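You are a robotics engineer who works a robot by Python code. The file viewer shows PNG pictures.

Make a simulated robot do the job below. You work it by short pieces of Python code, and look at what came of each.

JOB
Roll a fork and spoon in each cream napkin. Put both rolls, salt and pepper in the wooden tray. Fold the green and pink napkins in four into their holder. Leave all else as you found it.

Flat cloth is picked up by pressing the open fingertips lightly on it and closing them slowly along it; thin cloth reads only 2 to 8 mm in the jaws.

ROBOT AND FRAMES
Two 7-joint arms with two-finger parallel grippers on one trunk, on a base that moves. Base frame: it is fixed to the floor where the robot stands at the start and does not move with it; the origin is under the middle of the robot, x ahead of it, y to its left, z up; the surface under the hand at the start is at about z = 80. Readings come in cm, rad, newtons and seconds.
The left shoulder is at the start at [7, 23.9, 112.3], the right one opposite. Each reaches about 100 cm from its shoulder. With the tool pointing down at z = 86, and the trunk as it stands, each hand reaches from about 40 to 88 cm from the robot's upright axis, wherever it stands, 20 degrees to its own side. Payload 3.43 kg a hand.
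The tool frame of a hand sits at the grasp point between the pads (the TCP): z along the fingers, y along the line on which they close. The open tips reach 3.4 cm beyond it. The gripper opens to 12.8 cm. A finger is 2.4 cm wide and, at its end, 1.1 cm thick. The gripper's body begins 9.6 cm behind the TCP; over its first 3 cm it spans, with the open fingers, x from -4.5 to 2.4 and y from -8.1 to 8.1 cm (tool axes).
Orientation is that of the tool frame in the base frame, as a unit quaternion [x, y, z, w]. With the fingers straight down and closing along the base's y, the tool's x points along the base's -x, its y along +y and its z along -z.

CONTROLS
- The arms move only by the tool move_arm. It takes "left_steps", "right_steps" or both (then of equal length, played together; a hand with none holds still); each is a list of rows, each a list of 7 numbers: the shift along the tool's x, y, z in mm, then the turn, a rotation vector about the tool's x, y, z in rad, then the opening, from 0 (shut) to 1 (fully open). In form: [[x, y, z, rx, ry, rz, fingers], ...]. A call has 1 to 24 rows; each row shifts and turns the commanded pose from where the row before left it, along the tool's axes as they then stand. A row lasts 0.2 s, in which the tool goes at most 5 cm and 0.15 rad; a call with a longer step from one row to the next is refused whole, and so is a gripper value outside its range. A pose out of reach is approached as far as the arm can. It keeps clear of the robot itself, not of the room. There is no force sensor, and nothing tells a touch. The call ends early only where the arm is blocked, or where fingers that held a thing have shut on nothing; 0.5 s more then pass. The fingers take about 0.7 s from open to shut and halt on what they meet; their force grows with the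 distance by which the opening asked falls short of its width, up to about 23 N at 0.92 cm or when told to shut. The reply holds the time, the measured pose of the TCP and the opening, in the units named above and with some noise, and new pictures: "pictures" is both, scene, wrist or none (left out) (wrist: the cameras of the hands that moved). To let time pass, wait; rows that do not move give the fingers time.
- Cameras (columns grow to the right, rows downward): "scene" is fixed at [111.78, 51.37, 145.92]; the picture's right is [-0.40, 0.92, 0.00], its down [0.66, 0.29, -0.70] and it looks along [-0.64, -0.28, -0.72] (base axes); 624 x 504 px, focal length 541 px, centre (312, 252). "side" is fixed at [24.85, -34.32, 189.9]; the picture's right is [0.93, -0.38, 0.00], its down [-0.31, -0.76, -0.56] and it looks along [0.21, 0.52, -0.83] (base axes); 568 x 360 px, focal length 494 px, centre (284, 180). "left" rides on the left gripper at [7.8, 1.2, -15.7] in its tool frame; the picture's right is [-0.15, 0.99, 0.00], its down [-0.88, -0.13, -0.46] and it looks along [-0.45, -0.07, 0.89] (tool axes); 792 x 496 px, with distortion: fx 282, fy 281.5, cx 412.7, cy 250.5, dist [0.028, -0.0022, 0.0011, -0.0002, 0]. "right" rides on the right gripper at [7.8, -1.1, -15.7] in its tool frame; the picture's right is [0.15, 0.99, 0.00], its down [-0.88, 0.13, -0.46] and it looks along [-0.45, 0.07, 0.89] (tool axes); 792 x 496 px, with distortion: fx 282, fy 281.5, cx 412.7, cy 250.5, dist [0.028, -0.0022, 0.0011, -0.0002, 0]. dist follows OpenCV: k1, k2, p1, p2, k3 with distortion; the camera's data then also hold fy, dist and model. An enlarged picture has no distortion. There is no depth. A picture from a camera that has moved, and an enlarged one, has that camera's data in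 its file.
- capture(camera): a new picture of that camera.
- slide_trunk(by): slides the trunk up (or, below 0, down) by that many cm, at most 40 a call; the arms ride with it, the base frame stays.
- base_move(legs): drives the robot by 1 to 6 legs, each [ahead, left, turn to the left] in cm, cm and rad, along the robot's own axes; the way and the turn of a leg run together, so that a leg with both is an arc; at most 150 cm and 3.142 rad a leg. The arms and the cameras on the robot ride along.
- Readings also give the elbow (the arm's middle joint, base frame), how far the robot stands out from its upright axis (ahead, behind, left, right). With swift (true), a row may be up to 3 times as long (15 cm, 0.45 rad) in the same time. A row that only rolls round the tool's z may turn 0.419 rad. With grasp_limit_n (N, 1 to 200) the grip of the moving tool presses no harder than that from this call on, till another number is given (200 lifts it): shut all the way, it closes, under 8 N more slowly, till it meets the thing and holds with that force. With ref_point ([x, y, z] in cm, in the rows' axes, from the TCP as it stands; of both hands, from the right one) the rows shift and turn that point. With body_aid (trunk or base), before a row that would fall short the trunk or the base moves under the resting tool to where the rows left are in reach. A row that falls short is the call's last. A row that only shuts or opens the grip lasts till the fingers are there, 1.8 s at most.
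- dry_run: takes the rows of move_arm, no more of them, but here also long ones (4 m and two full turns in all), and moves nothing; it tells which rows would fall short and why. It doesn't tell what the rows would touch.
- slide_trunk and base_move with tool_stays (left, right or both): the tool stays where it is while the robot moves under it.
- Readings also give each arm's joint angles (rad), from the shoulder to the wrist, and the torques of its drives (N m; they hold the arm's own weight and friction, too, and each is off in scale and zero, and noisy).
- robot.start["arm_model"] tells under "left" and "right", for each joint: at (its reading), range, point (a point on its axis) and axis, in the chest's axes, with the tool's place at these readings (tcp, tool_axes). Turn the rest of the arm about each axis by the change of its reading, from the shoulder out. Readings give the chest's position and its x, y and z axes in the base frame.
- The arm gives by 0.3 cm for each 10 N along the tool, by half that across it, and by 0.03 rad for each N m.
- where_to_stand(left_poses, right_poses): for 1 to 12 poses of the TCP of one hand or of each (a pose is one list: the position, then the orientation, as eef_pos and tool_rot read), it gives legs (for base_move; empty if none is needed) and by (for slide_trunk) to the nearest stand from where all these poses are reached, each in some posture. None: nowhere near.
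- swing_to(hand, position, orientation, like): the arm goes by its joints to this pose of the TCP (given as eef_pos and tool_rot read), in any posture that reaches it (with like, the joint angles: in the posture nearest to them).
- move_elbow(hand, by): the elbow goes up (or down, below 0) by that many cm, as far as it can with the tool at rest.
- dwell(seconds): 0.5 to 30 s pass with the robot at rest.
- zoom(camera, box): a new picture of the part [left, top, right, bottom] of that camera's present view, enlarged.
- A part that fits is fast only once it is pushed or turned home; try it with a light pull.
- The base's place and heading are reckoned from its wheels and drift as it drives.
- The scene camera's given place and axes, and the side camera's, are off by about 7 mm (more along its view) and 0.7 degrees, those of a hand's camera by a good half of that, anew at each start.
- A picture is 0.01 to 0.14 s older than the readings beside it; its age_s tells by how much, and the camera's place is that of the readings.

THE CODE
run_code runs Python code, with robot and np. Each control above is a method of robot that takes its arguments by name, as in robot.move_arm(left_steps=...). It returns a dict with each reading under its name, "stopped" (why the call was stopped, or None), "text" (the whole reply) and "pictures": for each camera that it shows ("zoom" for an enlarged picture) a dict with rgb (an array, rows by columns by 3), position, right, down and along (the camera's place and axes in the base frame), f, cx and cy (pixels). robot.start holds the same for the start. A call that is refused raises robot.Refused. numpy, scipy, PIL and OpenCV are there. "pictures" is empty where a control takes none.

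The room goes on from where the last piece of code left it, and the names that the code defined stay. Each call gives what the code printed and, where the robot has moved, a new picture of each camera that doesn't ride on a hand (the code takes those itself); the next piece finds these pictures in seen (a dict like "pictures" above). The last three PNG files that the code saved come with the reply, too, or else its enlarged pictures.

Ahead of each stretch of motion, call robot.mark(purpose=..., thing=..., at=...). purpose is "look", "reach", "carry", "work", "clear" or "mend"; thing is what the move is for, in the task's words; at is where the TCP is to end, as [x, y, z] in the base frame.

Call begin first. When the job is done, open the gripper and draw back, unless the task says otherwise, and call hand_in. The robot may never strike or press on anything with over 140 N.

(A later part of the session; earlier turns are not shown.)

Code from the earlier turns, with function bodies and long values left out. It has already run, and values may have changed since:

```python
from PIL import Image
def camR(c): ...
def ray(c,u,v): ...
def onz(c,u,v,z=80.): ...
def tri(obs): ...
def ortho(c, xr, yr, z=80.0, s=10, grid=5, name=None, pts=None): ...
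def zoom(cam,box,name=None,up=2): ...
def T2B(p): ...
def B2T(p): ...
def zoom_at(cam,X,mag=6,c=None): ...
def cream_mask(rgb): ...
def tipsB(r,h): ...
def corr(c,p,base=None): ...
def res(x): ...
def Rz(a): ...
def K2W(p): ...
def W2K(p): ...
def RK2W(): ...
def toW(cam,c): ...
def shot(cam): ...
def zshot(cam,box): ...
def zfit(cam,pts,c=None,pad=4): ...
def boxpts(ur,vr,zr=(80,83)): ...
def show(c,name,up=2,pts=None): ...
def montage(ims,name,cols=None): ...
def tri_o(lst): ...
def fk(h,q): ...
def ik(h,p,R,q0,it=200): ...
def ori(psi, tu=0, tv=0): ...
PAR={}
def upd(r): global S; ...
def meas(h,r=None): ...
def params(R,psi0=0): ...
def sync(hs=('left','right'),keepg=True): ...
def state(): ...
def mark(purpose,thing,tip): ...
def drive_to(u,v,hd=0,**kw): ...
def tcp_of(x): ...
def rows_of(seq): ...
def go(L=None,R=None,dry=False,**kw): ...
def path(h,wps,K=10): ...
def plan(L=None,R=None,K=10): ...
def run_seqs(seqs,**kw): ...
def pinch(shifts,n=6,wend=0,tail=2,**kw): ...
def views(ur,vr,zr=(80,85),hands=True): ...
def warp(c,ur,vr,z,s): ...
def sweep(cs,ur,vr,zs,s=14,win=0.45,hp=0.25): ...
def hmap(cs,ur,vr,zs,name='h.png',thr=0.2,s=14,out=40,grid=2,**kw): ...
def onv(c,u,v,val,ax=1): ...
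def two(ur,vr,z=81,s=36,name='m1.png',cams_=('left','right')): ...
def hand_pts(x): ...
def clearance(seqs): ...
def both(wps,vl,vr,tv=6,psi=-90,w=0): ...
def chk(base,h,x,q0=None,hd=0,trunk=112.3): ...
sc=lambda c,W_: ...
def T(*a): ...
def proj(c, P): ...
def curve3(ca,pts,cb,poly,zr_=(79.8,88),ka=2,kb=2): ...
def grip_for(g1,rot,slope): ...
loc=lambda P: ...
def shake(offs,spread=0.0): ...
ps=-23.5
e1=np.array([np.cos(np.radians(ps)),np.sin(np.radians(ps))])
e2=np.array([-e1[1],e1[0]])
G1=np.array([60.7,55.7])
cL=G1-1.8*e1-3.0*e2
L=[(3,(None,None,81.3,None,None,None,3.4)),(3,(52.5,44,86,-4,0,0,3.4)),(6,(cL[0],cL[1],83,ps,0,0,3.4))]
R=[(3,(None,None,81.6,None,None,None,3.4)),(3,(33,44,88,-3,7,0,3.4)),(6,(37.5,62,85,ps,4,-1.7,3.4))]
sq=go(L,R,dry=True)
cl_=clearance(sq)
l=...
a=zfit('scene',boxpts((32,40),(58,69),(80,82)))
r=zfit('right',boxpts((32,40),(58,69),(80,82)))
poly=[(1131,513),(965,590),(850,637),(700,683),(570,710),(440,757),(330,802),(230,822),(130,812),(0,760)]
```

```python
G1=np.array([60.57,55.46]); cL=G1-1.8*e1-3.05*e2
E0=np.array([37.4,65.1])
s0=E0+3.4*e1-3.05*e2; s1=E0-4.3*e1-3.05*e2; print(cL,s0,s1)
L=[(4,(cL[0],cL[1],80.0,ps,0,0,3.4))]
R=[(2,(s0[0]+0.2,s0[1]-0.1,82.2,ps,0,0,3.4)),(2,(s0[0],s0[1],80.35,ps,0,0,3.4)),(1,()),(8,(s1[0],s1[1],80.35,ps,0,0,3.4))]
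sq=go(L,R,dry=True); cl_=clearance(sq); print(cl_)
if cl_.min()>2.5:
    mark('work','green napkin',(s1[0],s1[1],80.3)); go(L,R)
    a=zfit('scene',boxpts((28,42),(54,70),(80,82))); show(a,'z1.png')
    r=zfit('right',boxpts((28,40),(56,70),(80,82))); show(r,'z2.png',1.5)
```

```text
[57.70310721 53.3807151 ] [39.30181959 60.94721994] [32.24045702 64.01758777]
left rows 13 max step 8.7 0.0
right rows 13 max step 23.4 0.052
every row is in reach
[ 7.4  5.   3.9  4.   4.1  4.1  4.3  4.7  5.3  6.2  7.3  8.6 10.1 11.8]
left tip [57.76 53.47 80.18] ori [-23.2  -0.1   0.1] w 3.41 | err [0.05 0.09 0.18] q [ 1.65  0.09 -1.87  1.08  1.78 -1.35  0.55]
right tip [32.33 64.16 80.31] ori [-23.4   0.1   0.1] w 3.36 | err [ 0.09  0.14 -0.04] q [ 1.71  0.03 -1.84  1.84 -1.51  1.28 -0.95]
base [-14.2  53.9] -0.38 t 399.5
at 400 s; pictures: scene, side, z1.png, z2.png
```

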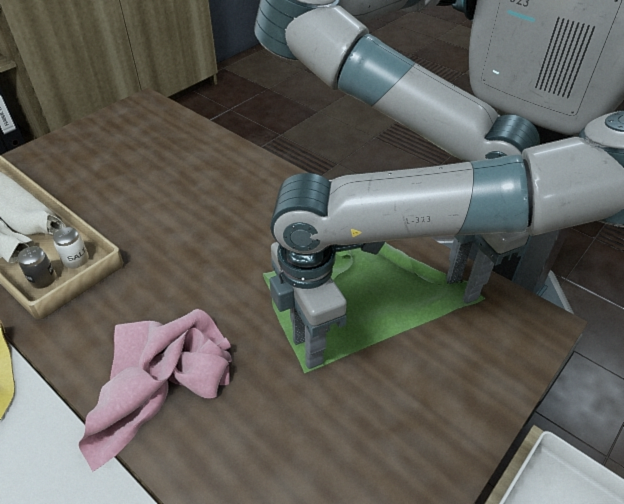

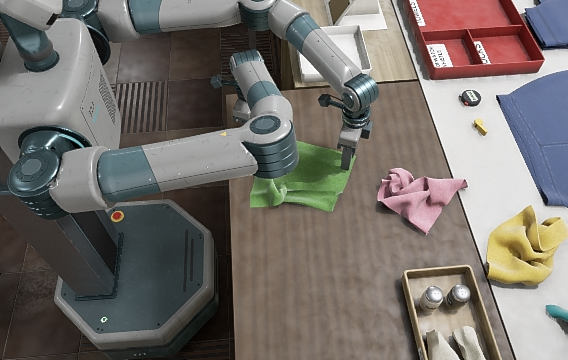

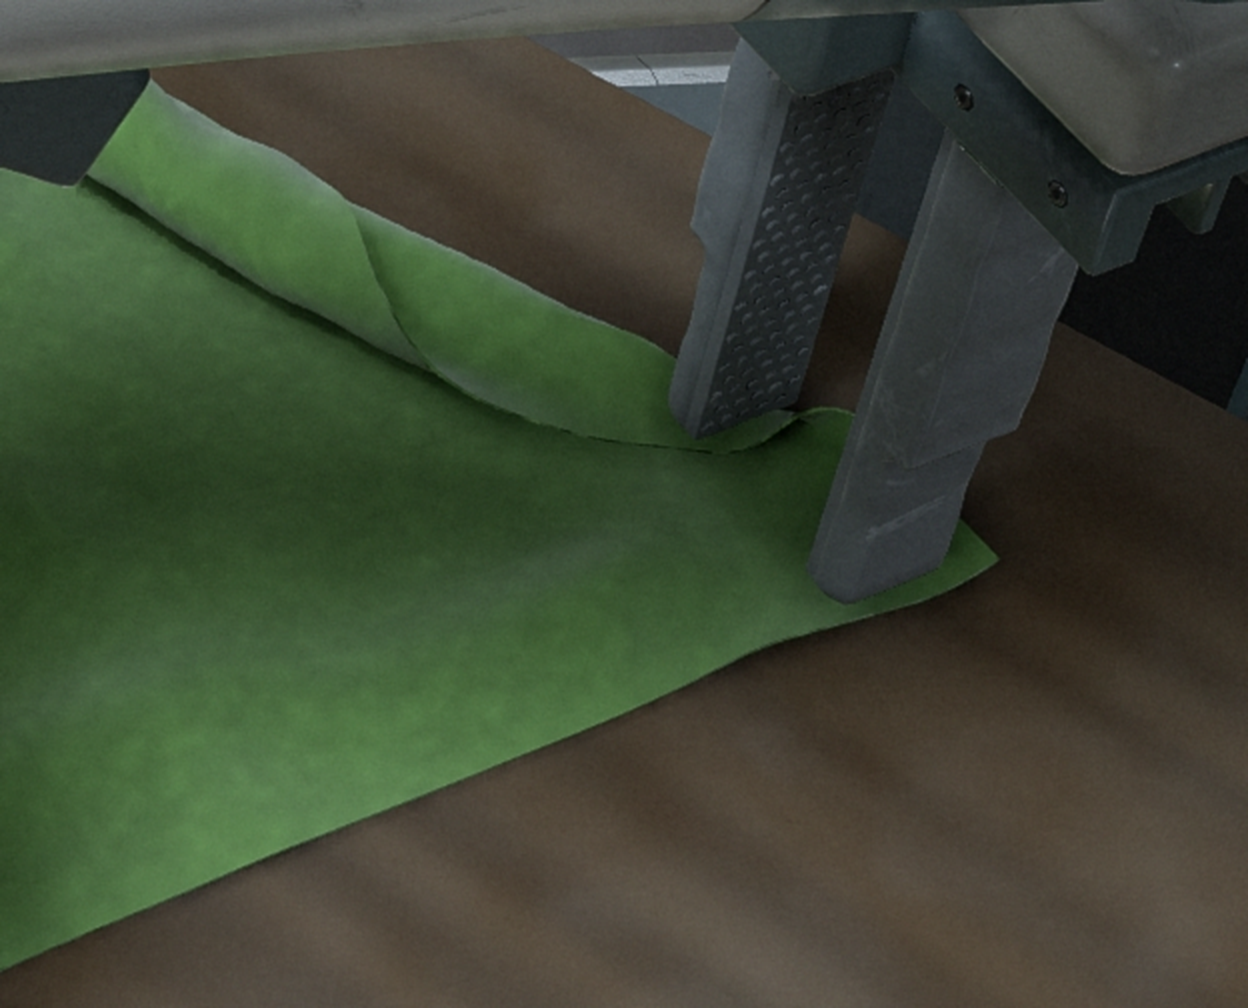

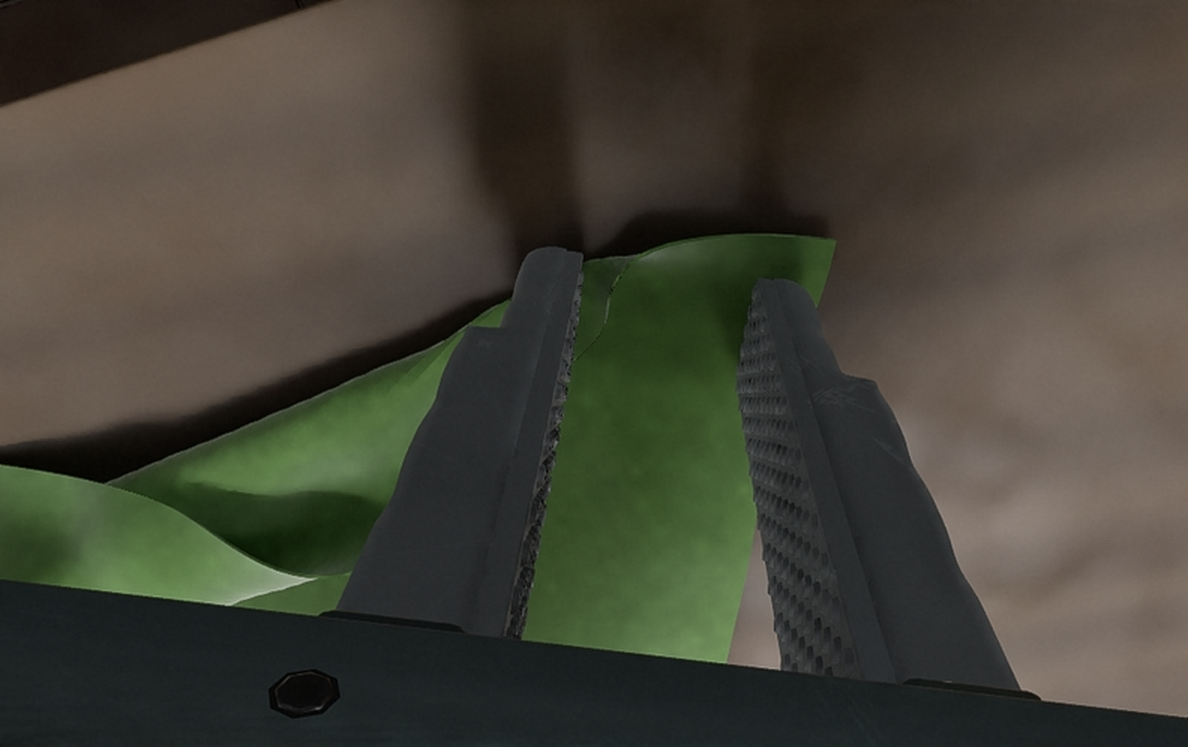

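```python
s2=s1+0.8*e2+0.1*e1
mark('reach','green napkin',(s2[0],s2[1],80))
go(None,[(1,(None,None,81.2,None,None,None,3.4)),(2,(s2[0],s2[1],81.2,None,None,None,3.0)),(2,(s2[0],s2[1],80.0,None,None,None,3.0))])
pinch({'left':-1.45*e2,'right':-1.2*e2},grasp_limit_n=15)
pl=PAR['left']; pr=PAR['right']; print(np.linalg.norm(pl[:2]-pr[:2]))
mark('work','green napkin',(pl[0],pl[1],112))
go([(4,(pl[0]-0.4,pl[1]-0.8,84,None,None,None,0))],[(4,(pr[0]-0.2,pr[1]-0.9,84,None,None,None,0))])
a=zfit('scene',boxpts((28,62),(40,70),(80,85))); show(a,'z1.png')
r=zfit('right',boxpts((28,40),(54,68),(80,85))); l=zfit('left',boxpts((48,62),(44,58),(80,85)))
montage([Image.fromarray(l['rgb']),Image.fromarray(r['rgb'])],'z2.png',1)
```

```text
left tip [57.76 53.46 80.18] ori [-23.2  -0.1   0.1] w 3.41 | err [0.06 0.08 0.18] q [ 1.65  0.09 -1.87  1.08  1.78 -1.35  0.55]
right tip [32.73 64.84 80.15] ori [-23.4   0.    0. ] w 2.98 | err [0.08 0.13 0.15] q [ 1.7   0.01 -1.84  1.81 -1.51  1.28 -0.96]
base [-14.2  53.9] -0.38 t 400.8
left tip [57.17 52.17 80.19] ori [-23.5  -0.1   0.3] w 0.22 | err [0.05 0.12 0.19] q [ 1.65  0.07 -1.87  1.09  1.77 -1.35  0.57]
right tip [32.26 63.75 80.15] ori [-23.4   0.2  -0. ] w 0.2 | err [0.09 0.14 0.15] q [ 1.7   0.04 -1.84  1.85 -1.52  1.28 -0.94]
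base [-14.2  53.9] -0.38 t 403.6
27.49994001537606
left tip [56.76 51.35 83.97] ori [-23.5  -0.1   0.3] w 0.22 | err [ 0.04  0.1  -0.03] q [ 1.69  0.07 -1.84  1.1   1.79 -1.4   0.59]
right tip [32.05 62.82 83.95] ori [-23.4   0.1   0.1] w 0.2 | err [ 0.07  0.11 -0.05] q [ 1.76  0.06 -1.8   1.89 -1.46  1.31 -0.95]
base [-14.2  53.9] -0.38 t 405.2
at 405 s; pictures: scene, side, z1.png, z2.png
```

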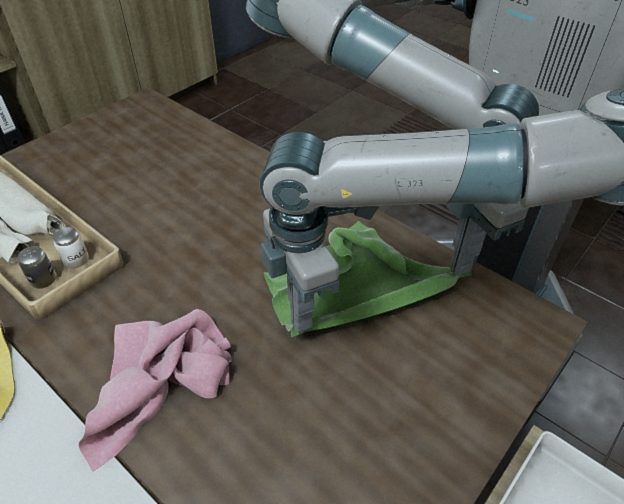

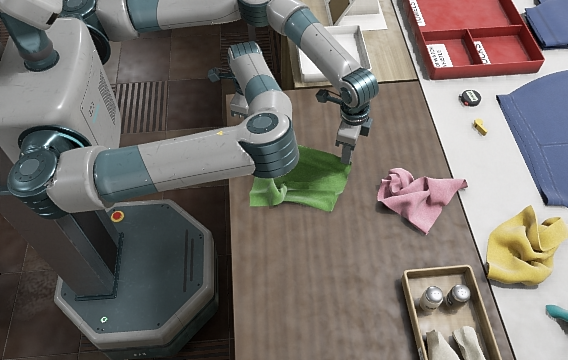

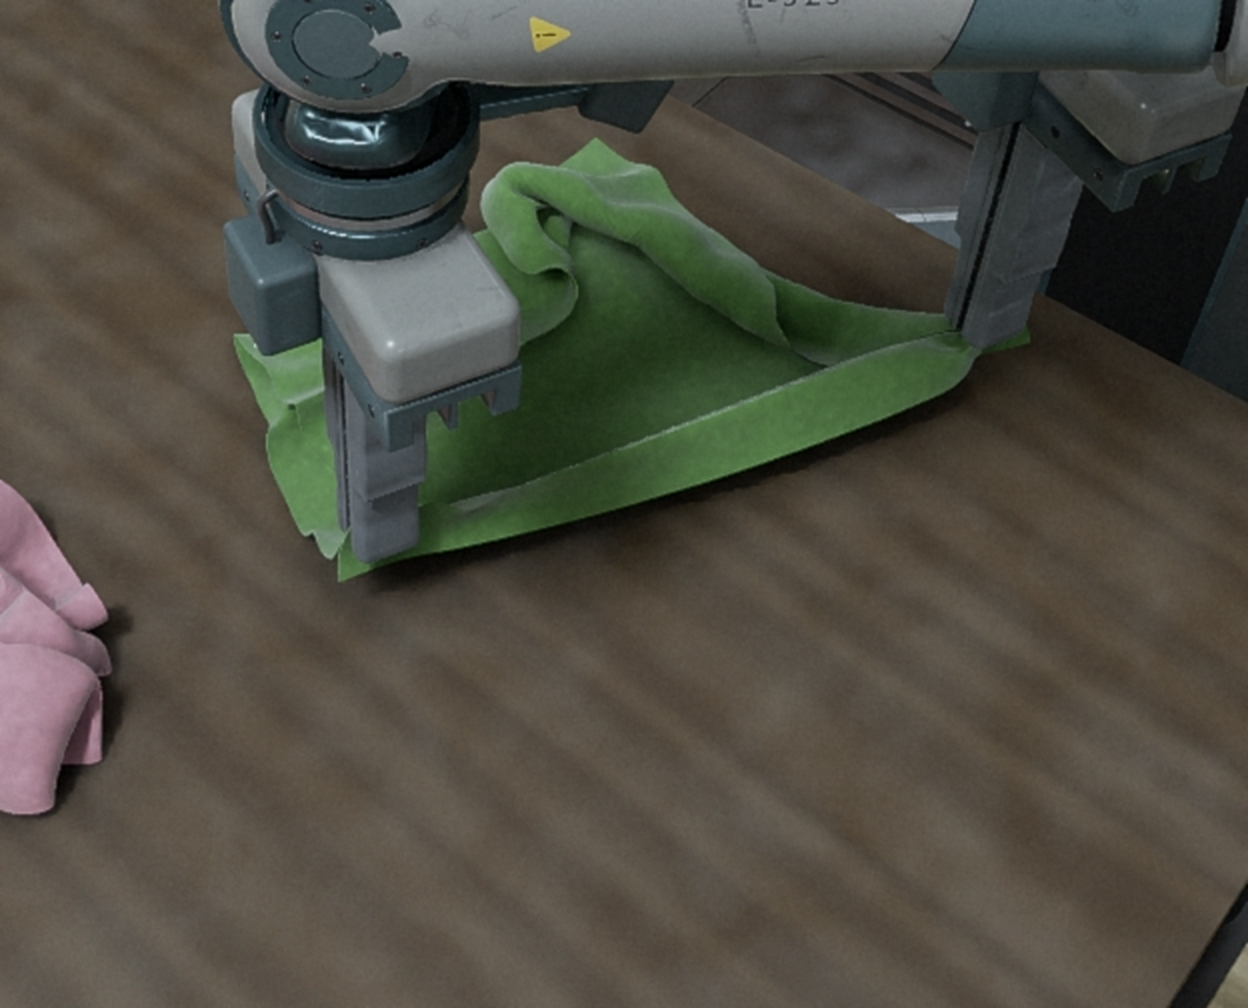

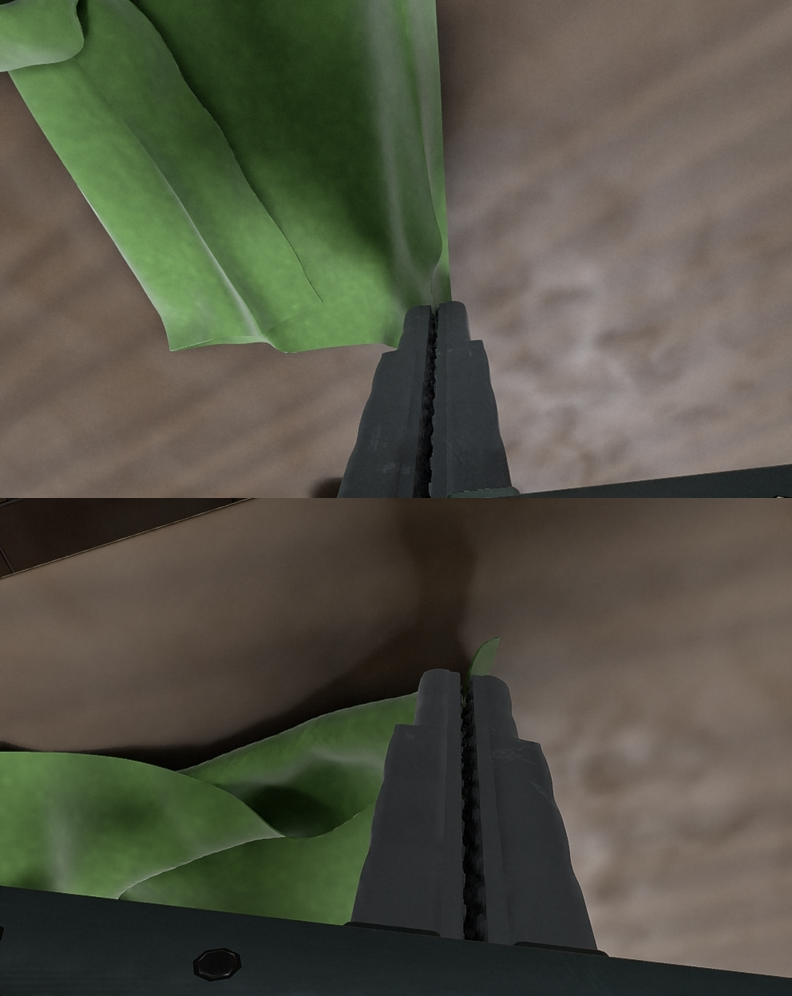

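```python
def pair(c,ang,z,sp=27.2,tL=0,tR=0,tv=0,w=0):
    e=np.array([np.cos(np.radians(ang)),np.sin(np.radians(ang))]); l=np.array(c)+e*sp/2; r=np.array(c)-e*sp/2
    return (l[0],l[1],z,ang,tL,tv,w),(r[0],r[1],z,ang,tR,tv,w)
W_=[(4,pair((44.4,56),-19,94)),(4,pair((44.5,61),-8,106)),(4,pair((44.5,68),0,115))]
L=[(n,p[0]) for n,p in W_]; R=[(n,p[1]) for n,p in W_]
sq=go(L,R,dry=True); cl_=clearance(sq); print(cl_, [round(np.linalg.norm(a[:3]-b_[:3]),1) for a,b_ in zip(sq['left'],sq['right'])])
if cl_.min()>3:
    go(L,R)
    a=zfit('scene',boxpts((28,62),(60,74),(80,116))); show(a,'z1.png')
    d=zfit('side',boxpts((28,62),(60,74),(80,116))); show(d,'z3.png')
    cl=shot('left'); cr=shot('right')
    montage([Image.fromarray(cl['rgb']),Image.fromarray(cr['rgb'])],'z2.png',1)
```

```text
left rows 12 max step 39.4 0.055
right rows 12 max step 32.1 0.055
every row is in reach
[11.5 11.3 11.2 11.3 11.4 11.5 11.5 11.5 11.4 11.4 11.4 11.4 11.4] [np.float64(27.3), np.float64(27.1), np.float64(27.0), np.float64(27.0), np.float64(27.2), np.float64(27.3), np.float64(27.3), np.float64(27.2), np.float64(27.2), np.float64(27.2), np.float64(27.2), np.float64(27.2), np.float64(27.2)]
left tip [ 58.15  68.09 115.01] ori [ 0.1 -0.1 -0. ] w 0.22 | err [0.05 0.09 0.01] q [ 2.07  0.25 -1.74  0.88  1.97 -1.84  0.65]
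right tip [ 30.9   68.09 114.97] ori [ 0.  -0.1 -0. ] w 0.2 | err [-0.    0.09 -0.03] q [ 2.12 -0.04 -1.4   1.48 -1.03  1.74 -1.53]
base [-14.2  53.9] -0.38 t 409.1
at 411 s; pictures: scene, side, z1.png, z3.png, z2.png
```

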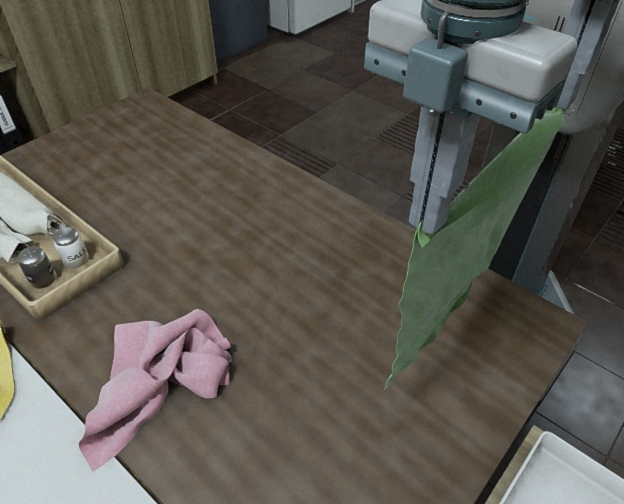

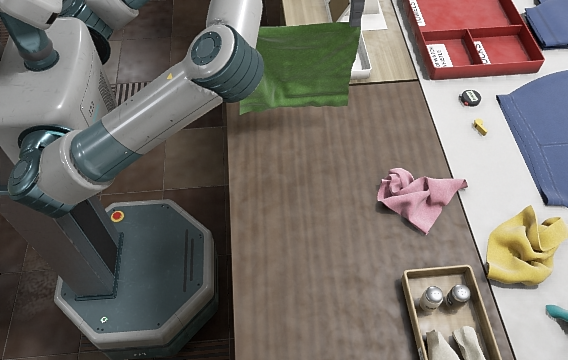

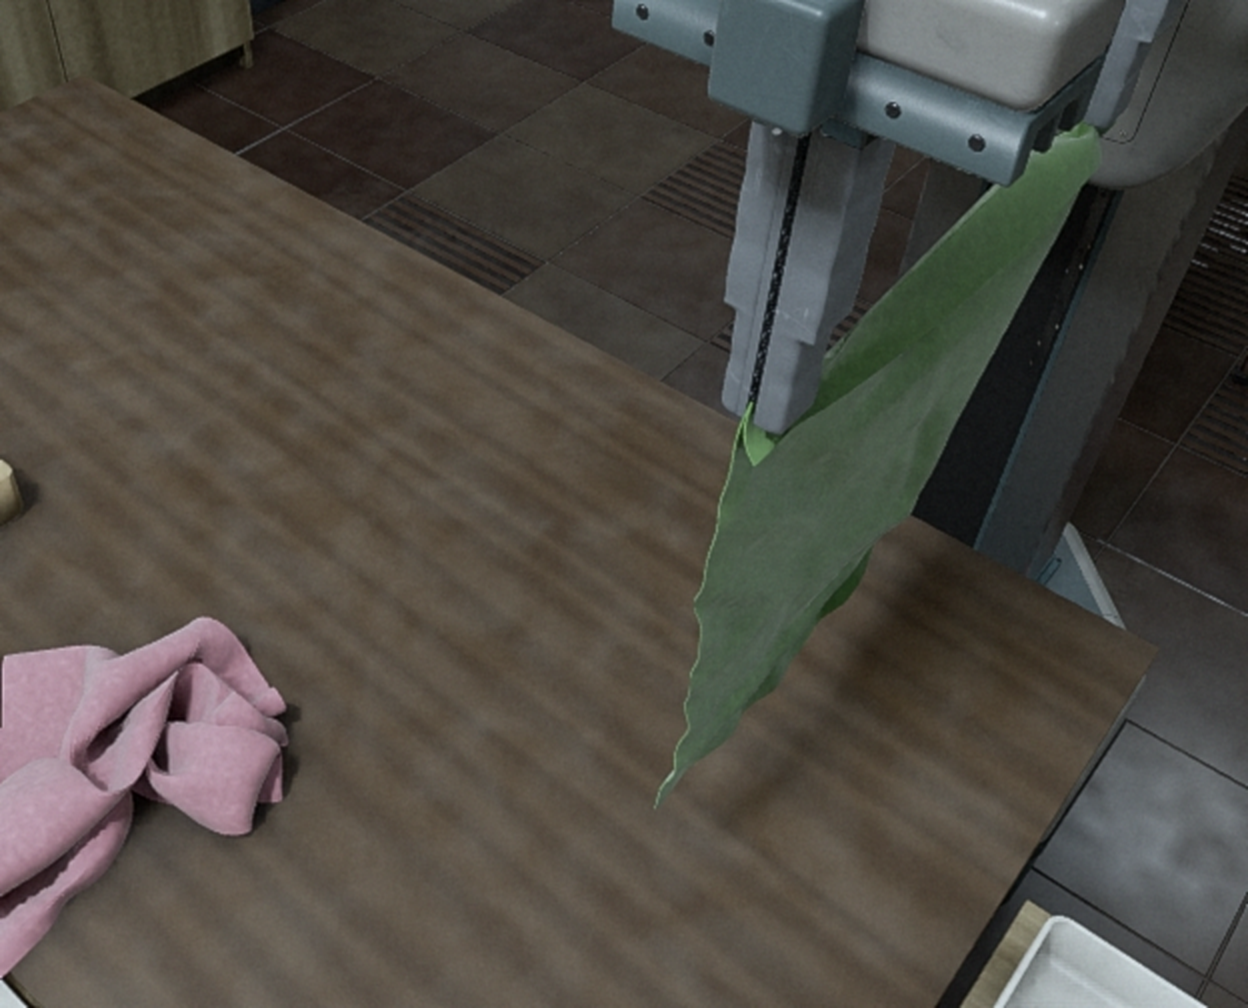

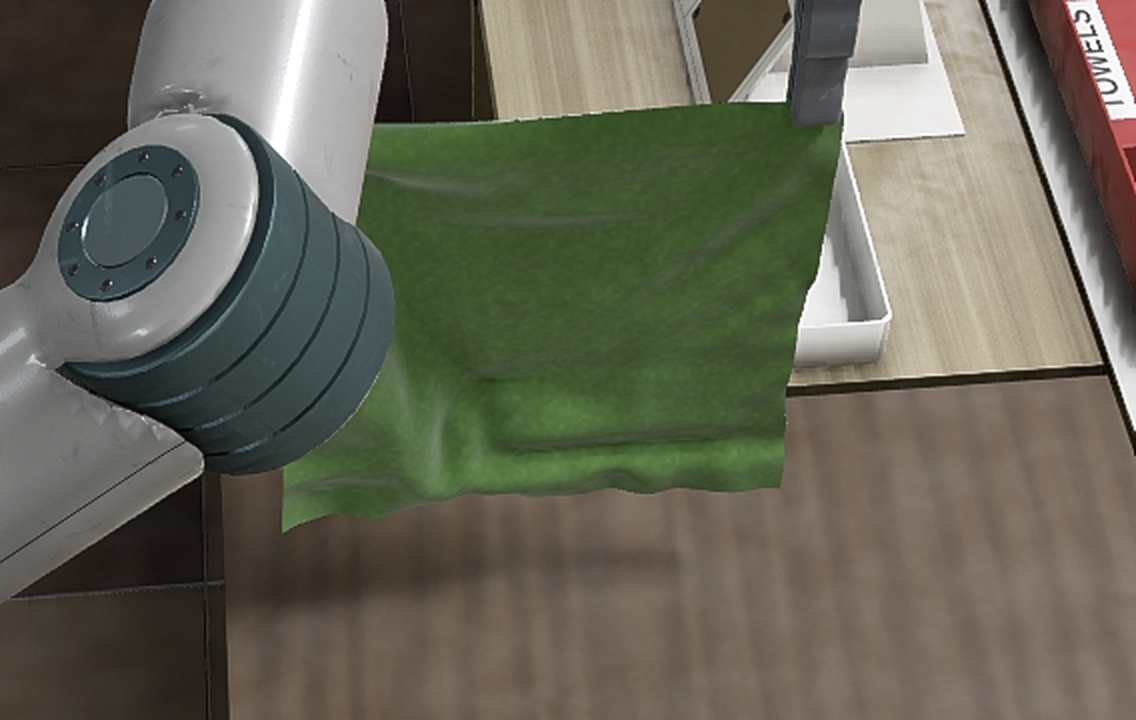

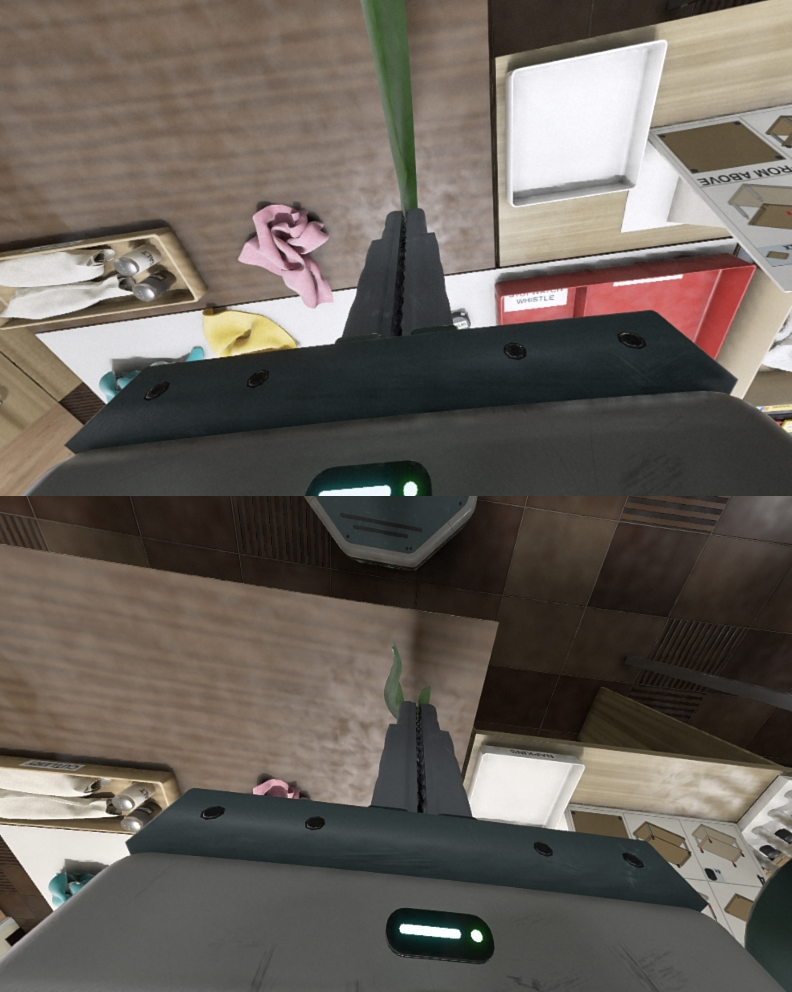

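```python
print(T((a,657,808),(d,781,487)))
r=zshot('right',[350,130,470,230]); show(r,'z1.png',1)
print(tri([(cr,394,147),(d,283/2,533/2)]))
for p in [(781,487),(640,492),(500,495),(380,518),(283,533)]:
    dd=ray(d,p[0]/2,p[1]/2); o=np.array(d['position']); print((o+dd*(67.3-o[1])/dd[1]).round(1))
```

```text
(array([59.3 , 67.47, 87.89]), array([0.08, 0.08]))
(array([29.32401151, 64.66151395, 89.92464918]), array([0.09, 0.09]))
[59.2 67.3 88.1]
[50.6 67.3 88.5]
[42.2 67.3 89.1]
[35.  67.3 87.7]
[29.1 67.3 87. ]
at 411 s; pictures: z1.png
```

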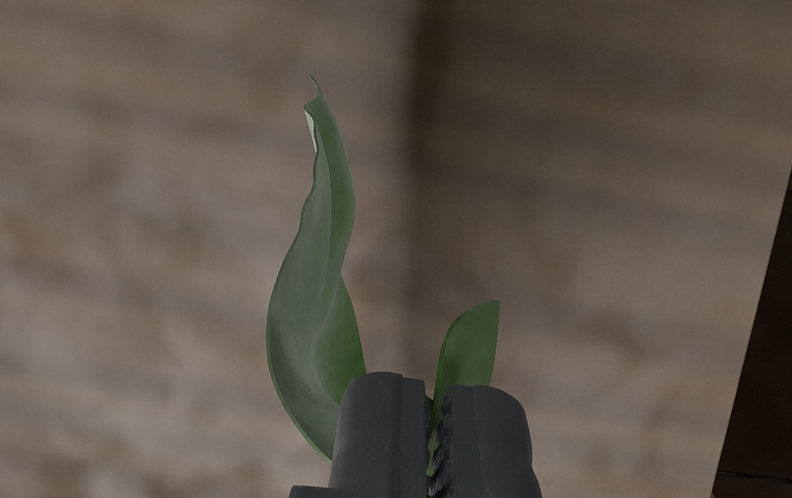

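```python
W_=[(4,pair((44.5,73),0,108.3)),(3,pair((44.5,67),0,104.5)),(6,pair((44.5,54),0,94.2))]
L=[(n,p[0]) for n,p in W_]; R=[(n,p[1]) for n,p in W_]
sq=go(L,R,dry=True)
mark('work','green napkin',(58.1,54,94)); go(L,R)
cs=zfit('scene',boxpts((26,64),(50,78),(80,90))); show(cs,'z1.png')
ortho(cs,(24,66),(48,82),z=80.2,s=22,grid=2,name='z2.png')
cl=shot('left'); cr=shot('right')
montage([ortho(cl,(24,66),(48,82),z=80.2,s=20,grid=2),ortho(cr,(24,66),(48,82),z=80.2,s=20,grid=2)],'z3.png')
```

```text
left rows 13 max step 31.3 0.0
right rows 13 max step 31.3 0.0
every row is in reach
left tip [58.12 54.02 94.15] ori [0.1 0.  0. ] w 0.22 | err [ 0.02  0.02 -0.05] q [ 1.82  0.1  -1.8   1.06  1.88 -1.52  0.92]
right tip [30.89 54.04 94.14] ori [ 0.1 -0.1 -0. ] w 0.2 | err [-0.01  0.04 -0.06] q [ 1.86  0.3  -1.63  2.06 -1.31  1.47 -1.4 ]
base [-14.2  53.9] -0.38 t 414.8
at 415 s; pictures: scene, side, z1.png, z2.png, z3.png
```

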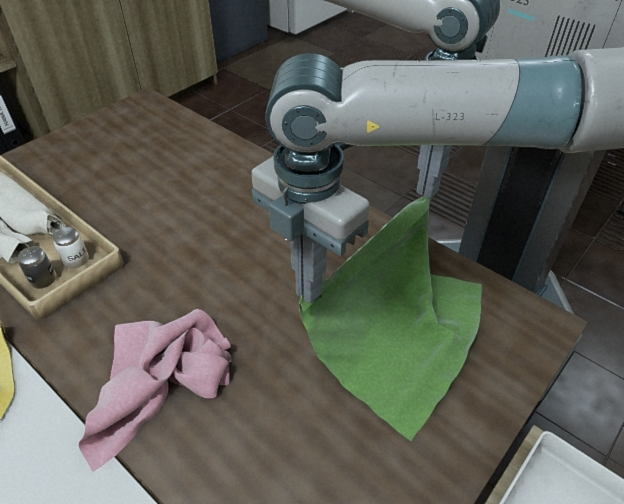

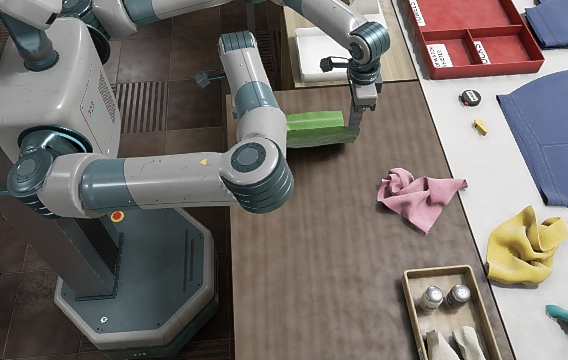

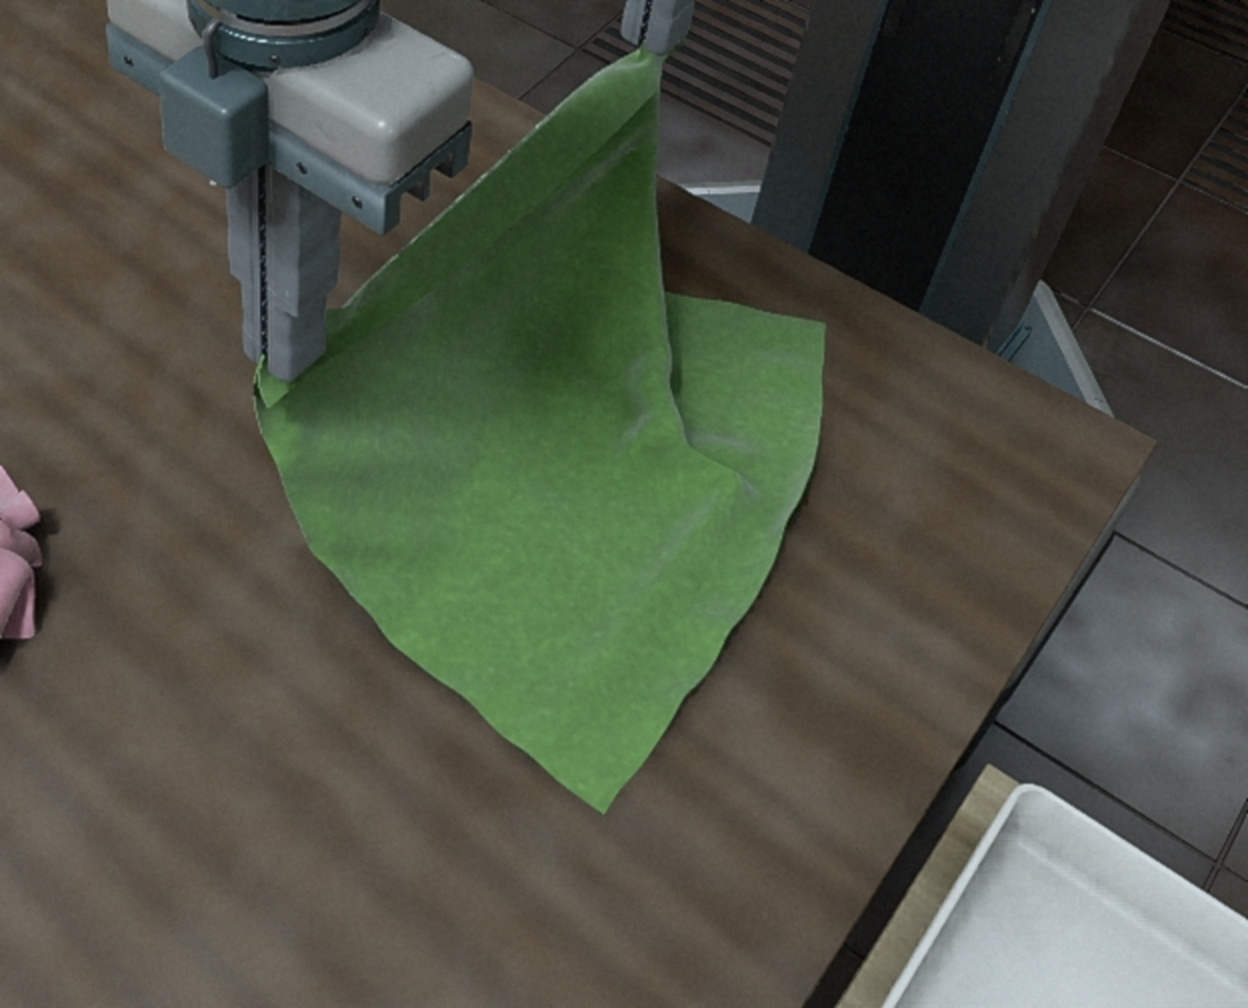

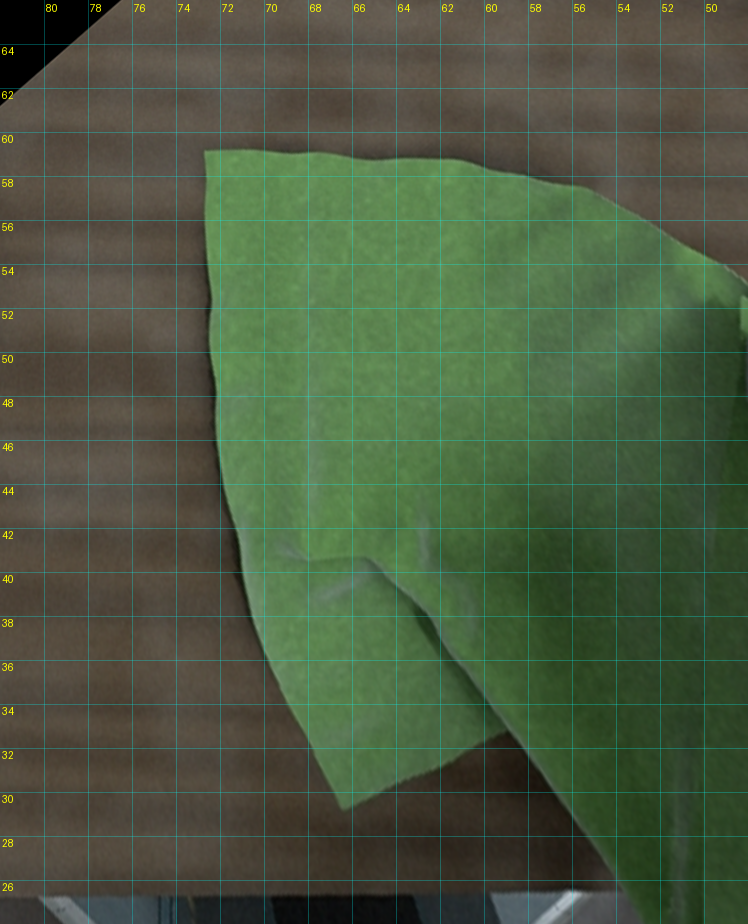

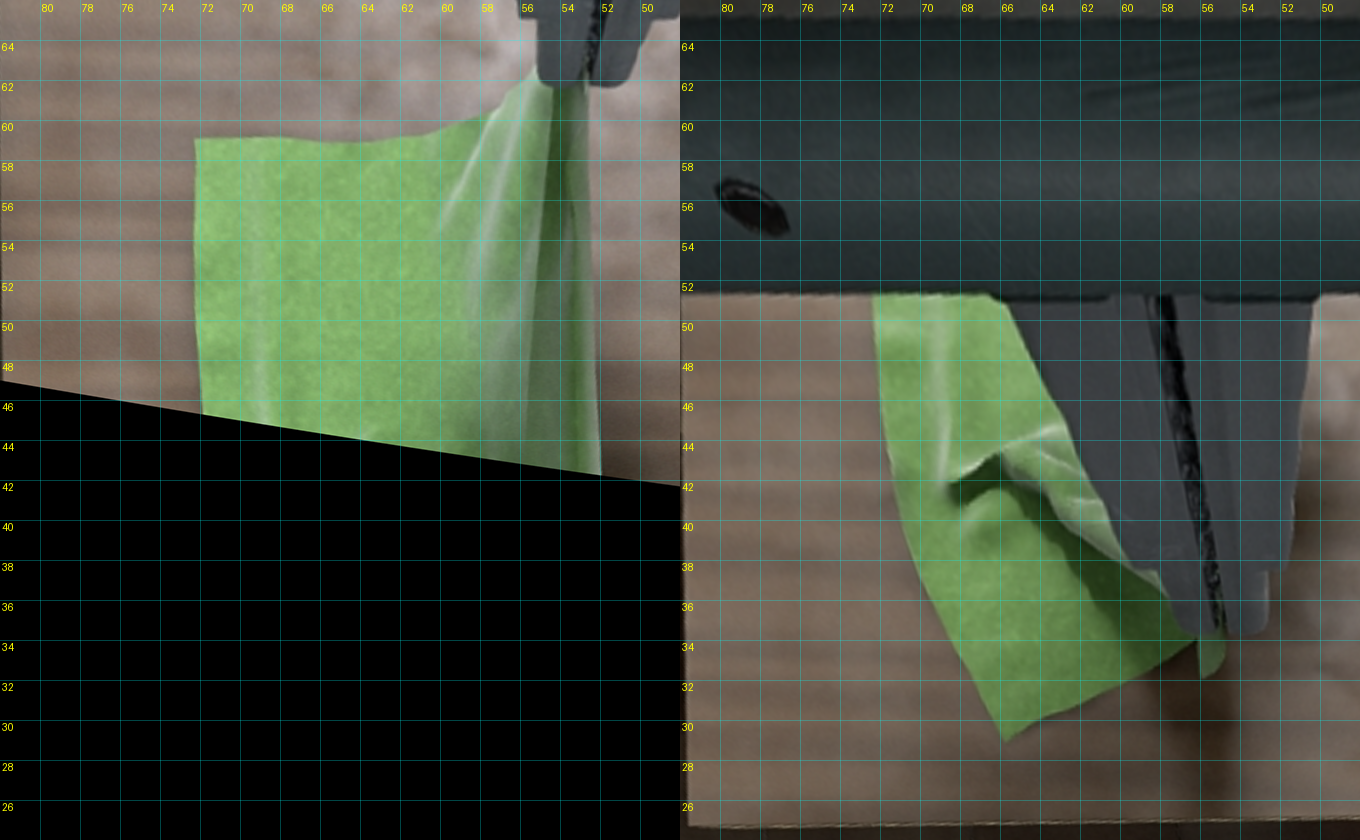

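```python
W_=[(7,pair((44.5,42.5),0,89.5))]
L=[(n,p[0]) for n,p in W_]; R=[(n,p[1]) for n,p in W_]
sq=go(L,R,dry=True)
mark('work','green napkin',(58.1,42.5,89.5)); go(L,R)
cs=zfit('scene',boxpts((26,64),(40,72),(80,90))); show(cs,'z1.png')
ortho(cs,(24,66),(36,76),z=80.2,s=22,grid=2,name='z2.png')
r=zfit('right',boxpts((26,44),(36,68),(80,88))); show(r,'z3.png',1.5)
```

```text
left rows 7 max step 21.2 0.0
right rows 7 max step 21.2 0.0
every row is in reach
left tip [58.23 42.56 89.41] ori [ 0.1 -0.1  0.1] w 0.22 | err [ 0.13  0.06 -0.09] q [ 1.72 -0.18 -1.81  0.73  1.86 -1.51  0.89]
right tip [30.96 42.62 89.43] ori [ 0.  -0.1  0.1] w 0.2 | err [ 0.06  0.12 -0.07] q [ 1.81  0.58 -1.71  2.24 -1.43  1.44 -1.5 ]
base [-14.2  53.9] -0.38 t 417.7
at 418 s; pictures: scene, side, z1.png, z2.png, z3.png
```

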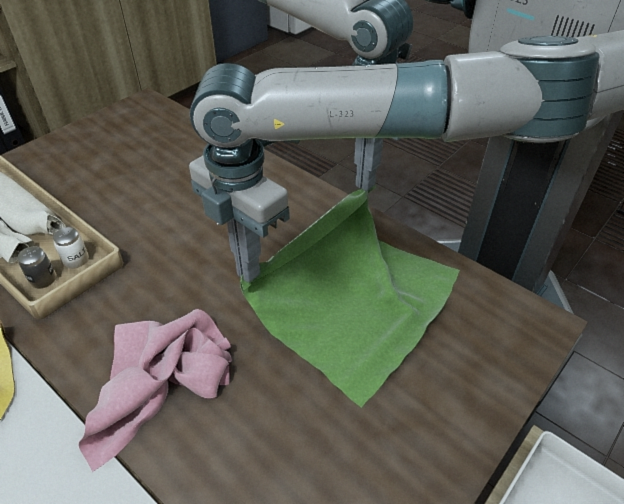

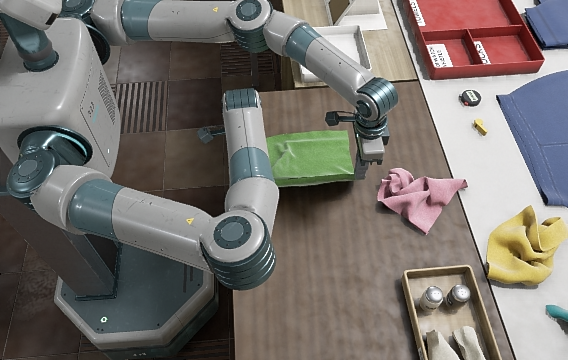

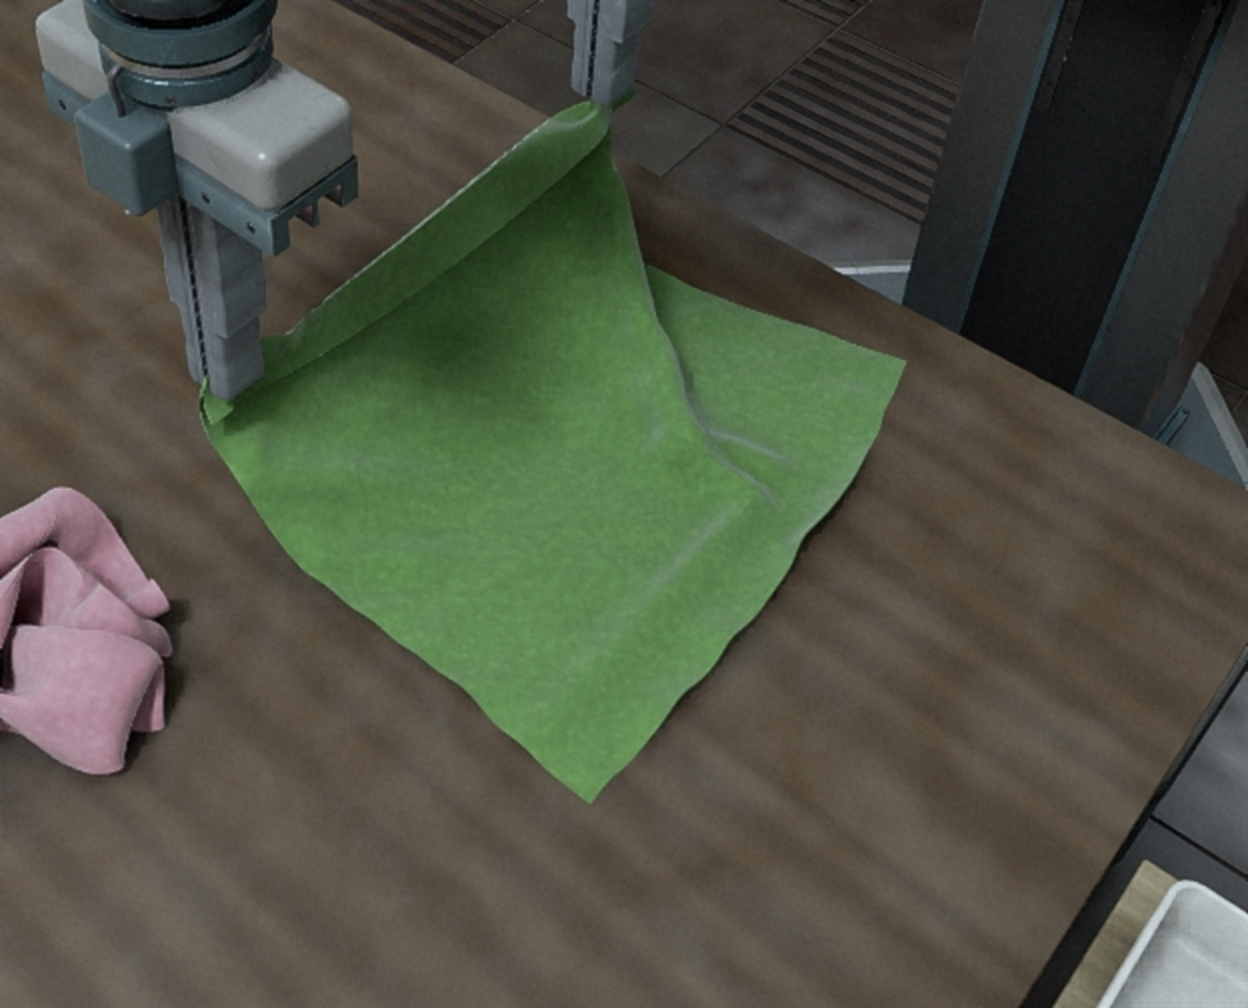

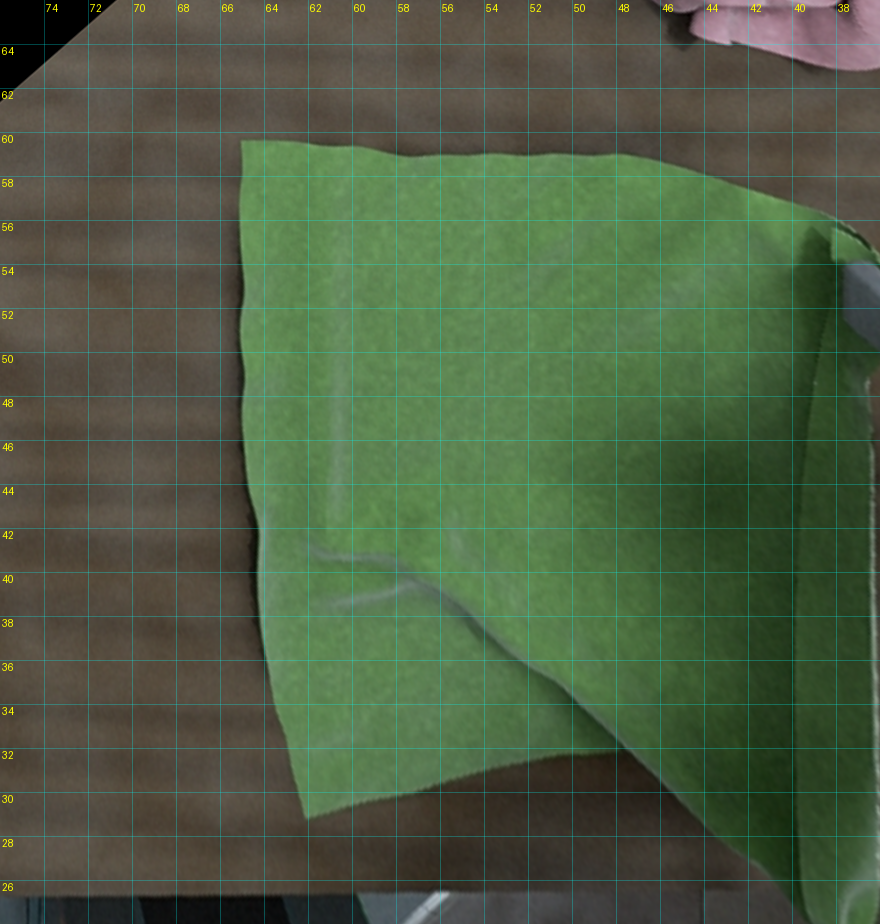

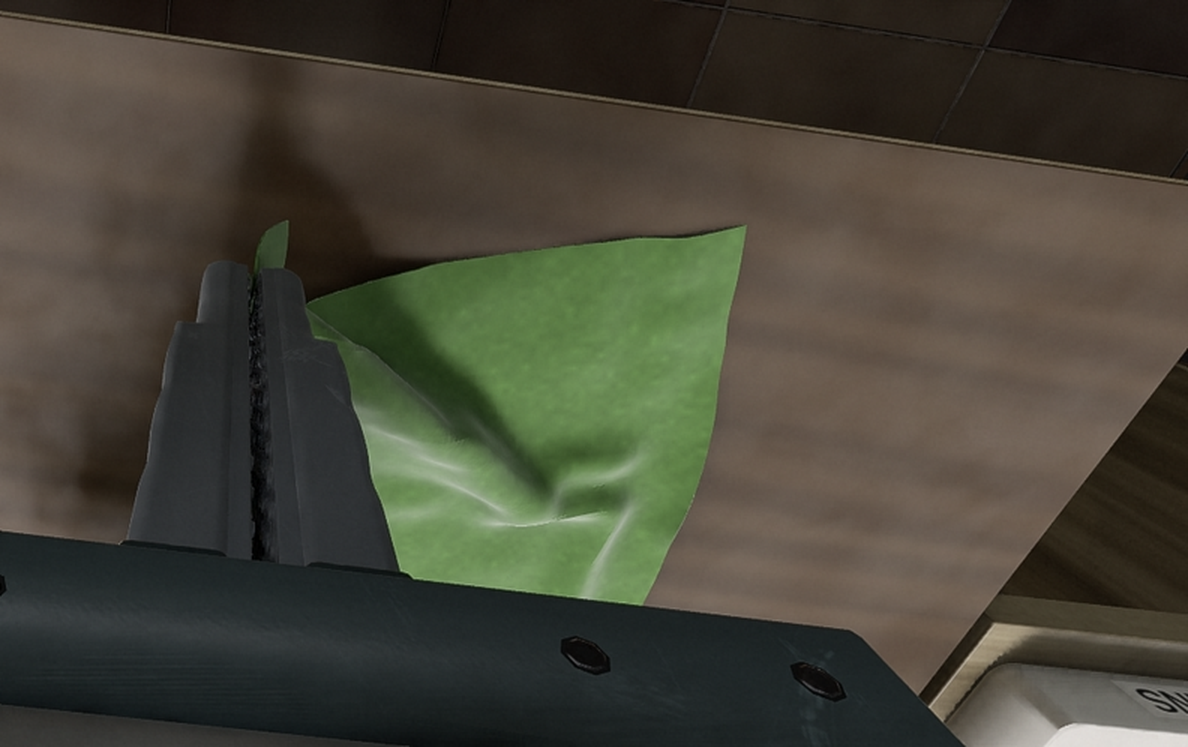

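```python
L=[(3,(58.1,48,91.3,0,0,6,0)),(3,(58.1,55,89.6,1,0,18,0)),(3,(58.1,60.6,85.2,2,0,28,0)),(3,(58.1,62.2,81.6,3,0,30,0))]
R=[(3,(30.9,47.6,91.0,0,0,6,0)),(3,(30.9,54,89.3,1,0,18,0)),(3,(30.9,59.1,85.1,2,0,28,0)),(3,(30.95,60.6,81.6,3,0,30,0))]
sq=go(L,R,dry=True); print(clearance(sq))
mark('work','green napkin',(58.1,62,81)); go(L,R)
cs=zfit('scene',boxpts((26,62),(44,68),(80,85))); show(cs,'z1.png')
l=zfit('left',boxpts((46,62),(46,68),(80,83))); r=zfit('right',boxpts((26,42),(44,68),(80,83)))
montage([Image.fromarray(l['rgb']),Image.fromarray(r['rgb'])],'z2.png',1)
```

```text
left rows 12 max step 25.3 0.077
right rows 12 max step 23.4 0.077
every row is in reach
[11.4 11.5 11.5 11.5 11.5 11.5 11.5 11.4 11.4 11.4 11.4 11.4 11.4]
left tip [58.08 62.36 81.6 ] ori [ 3.  -0.3 30.1] w 0.22 | err [-0.02  0.16 -0.  ] q [ 1.69 -0.07 -2.12  0.94  1.7  -1.63  1.  ]
right tip [31.01 60.71 81.62] ori [ 3.  -0.1 30. ] w 0.2 | err [0.06 0.11 0.02] q [ 1.47  0.46 -1.67  2.17 -1.82  0.99 -1.44]
base [-14.2  53.9] -0.38 t 420.6
at 421 s; pictures: scene, side, z1.png, z2.png
```

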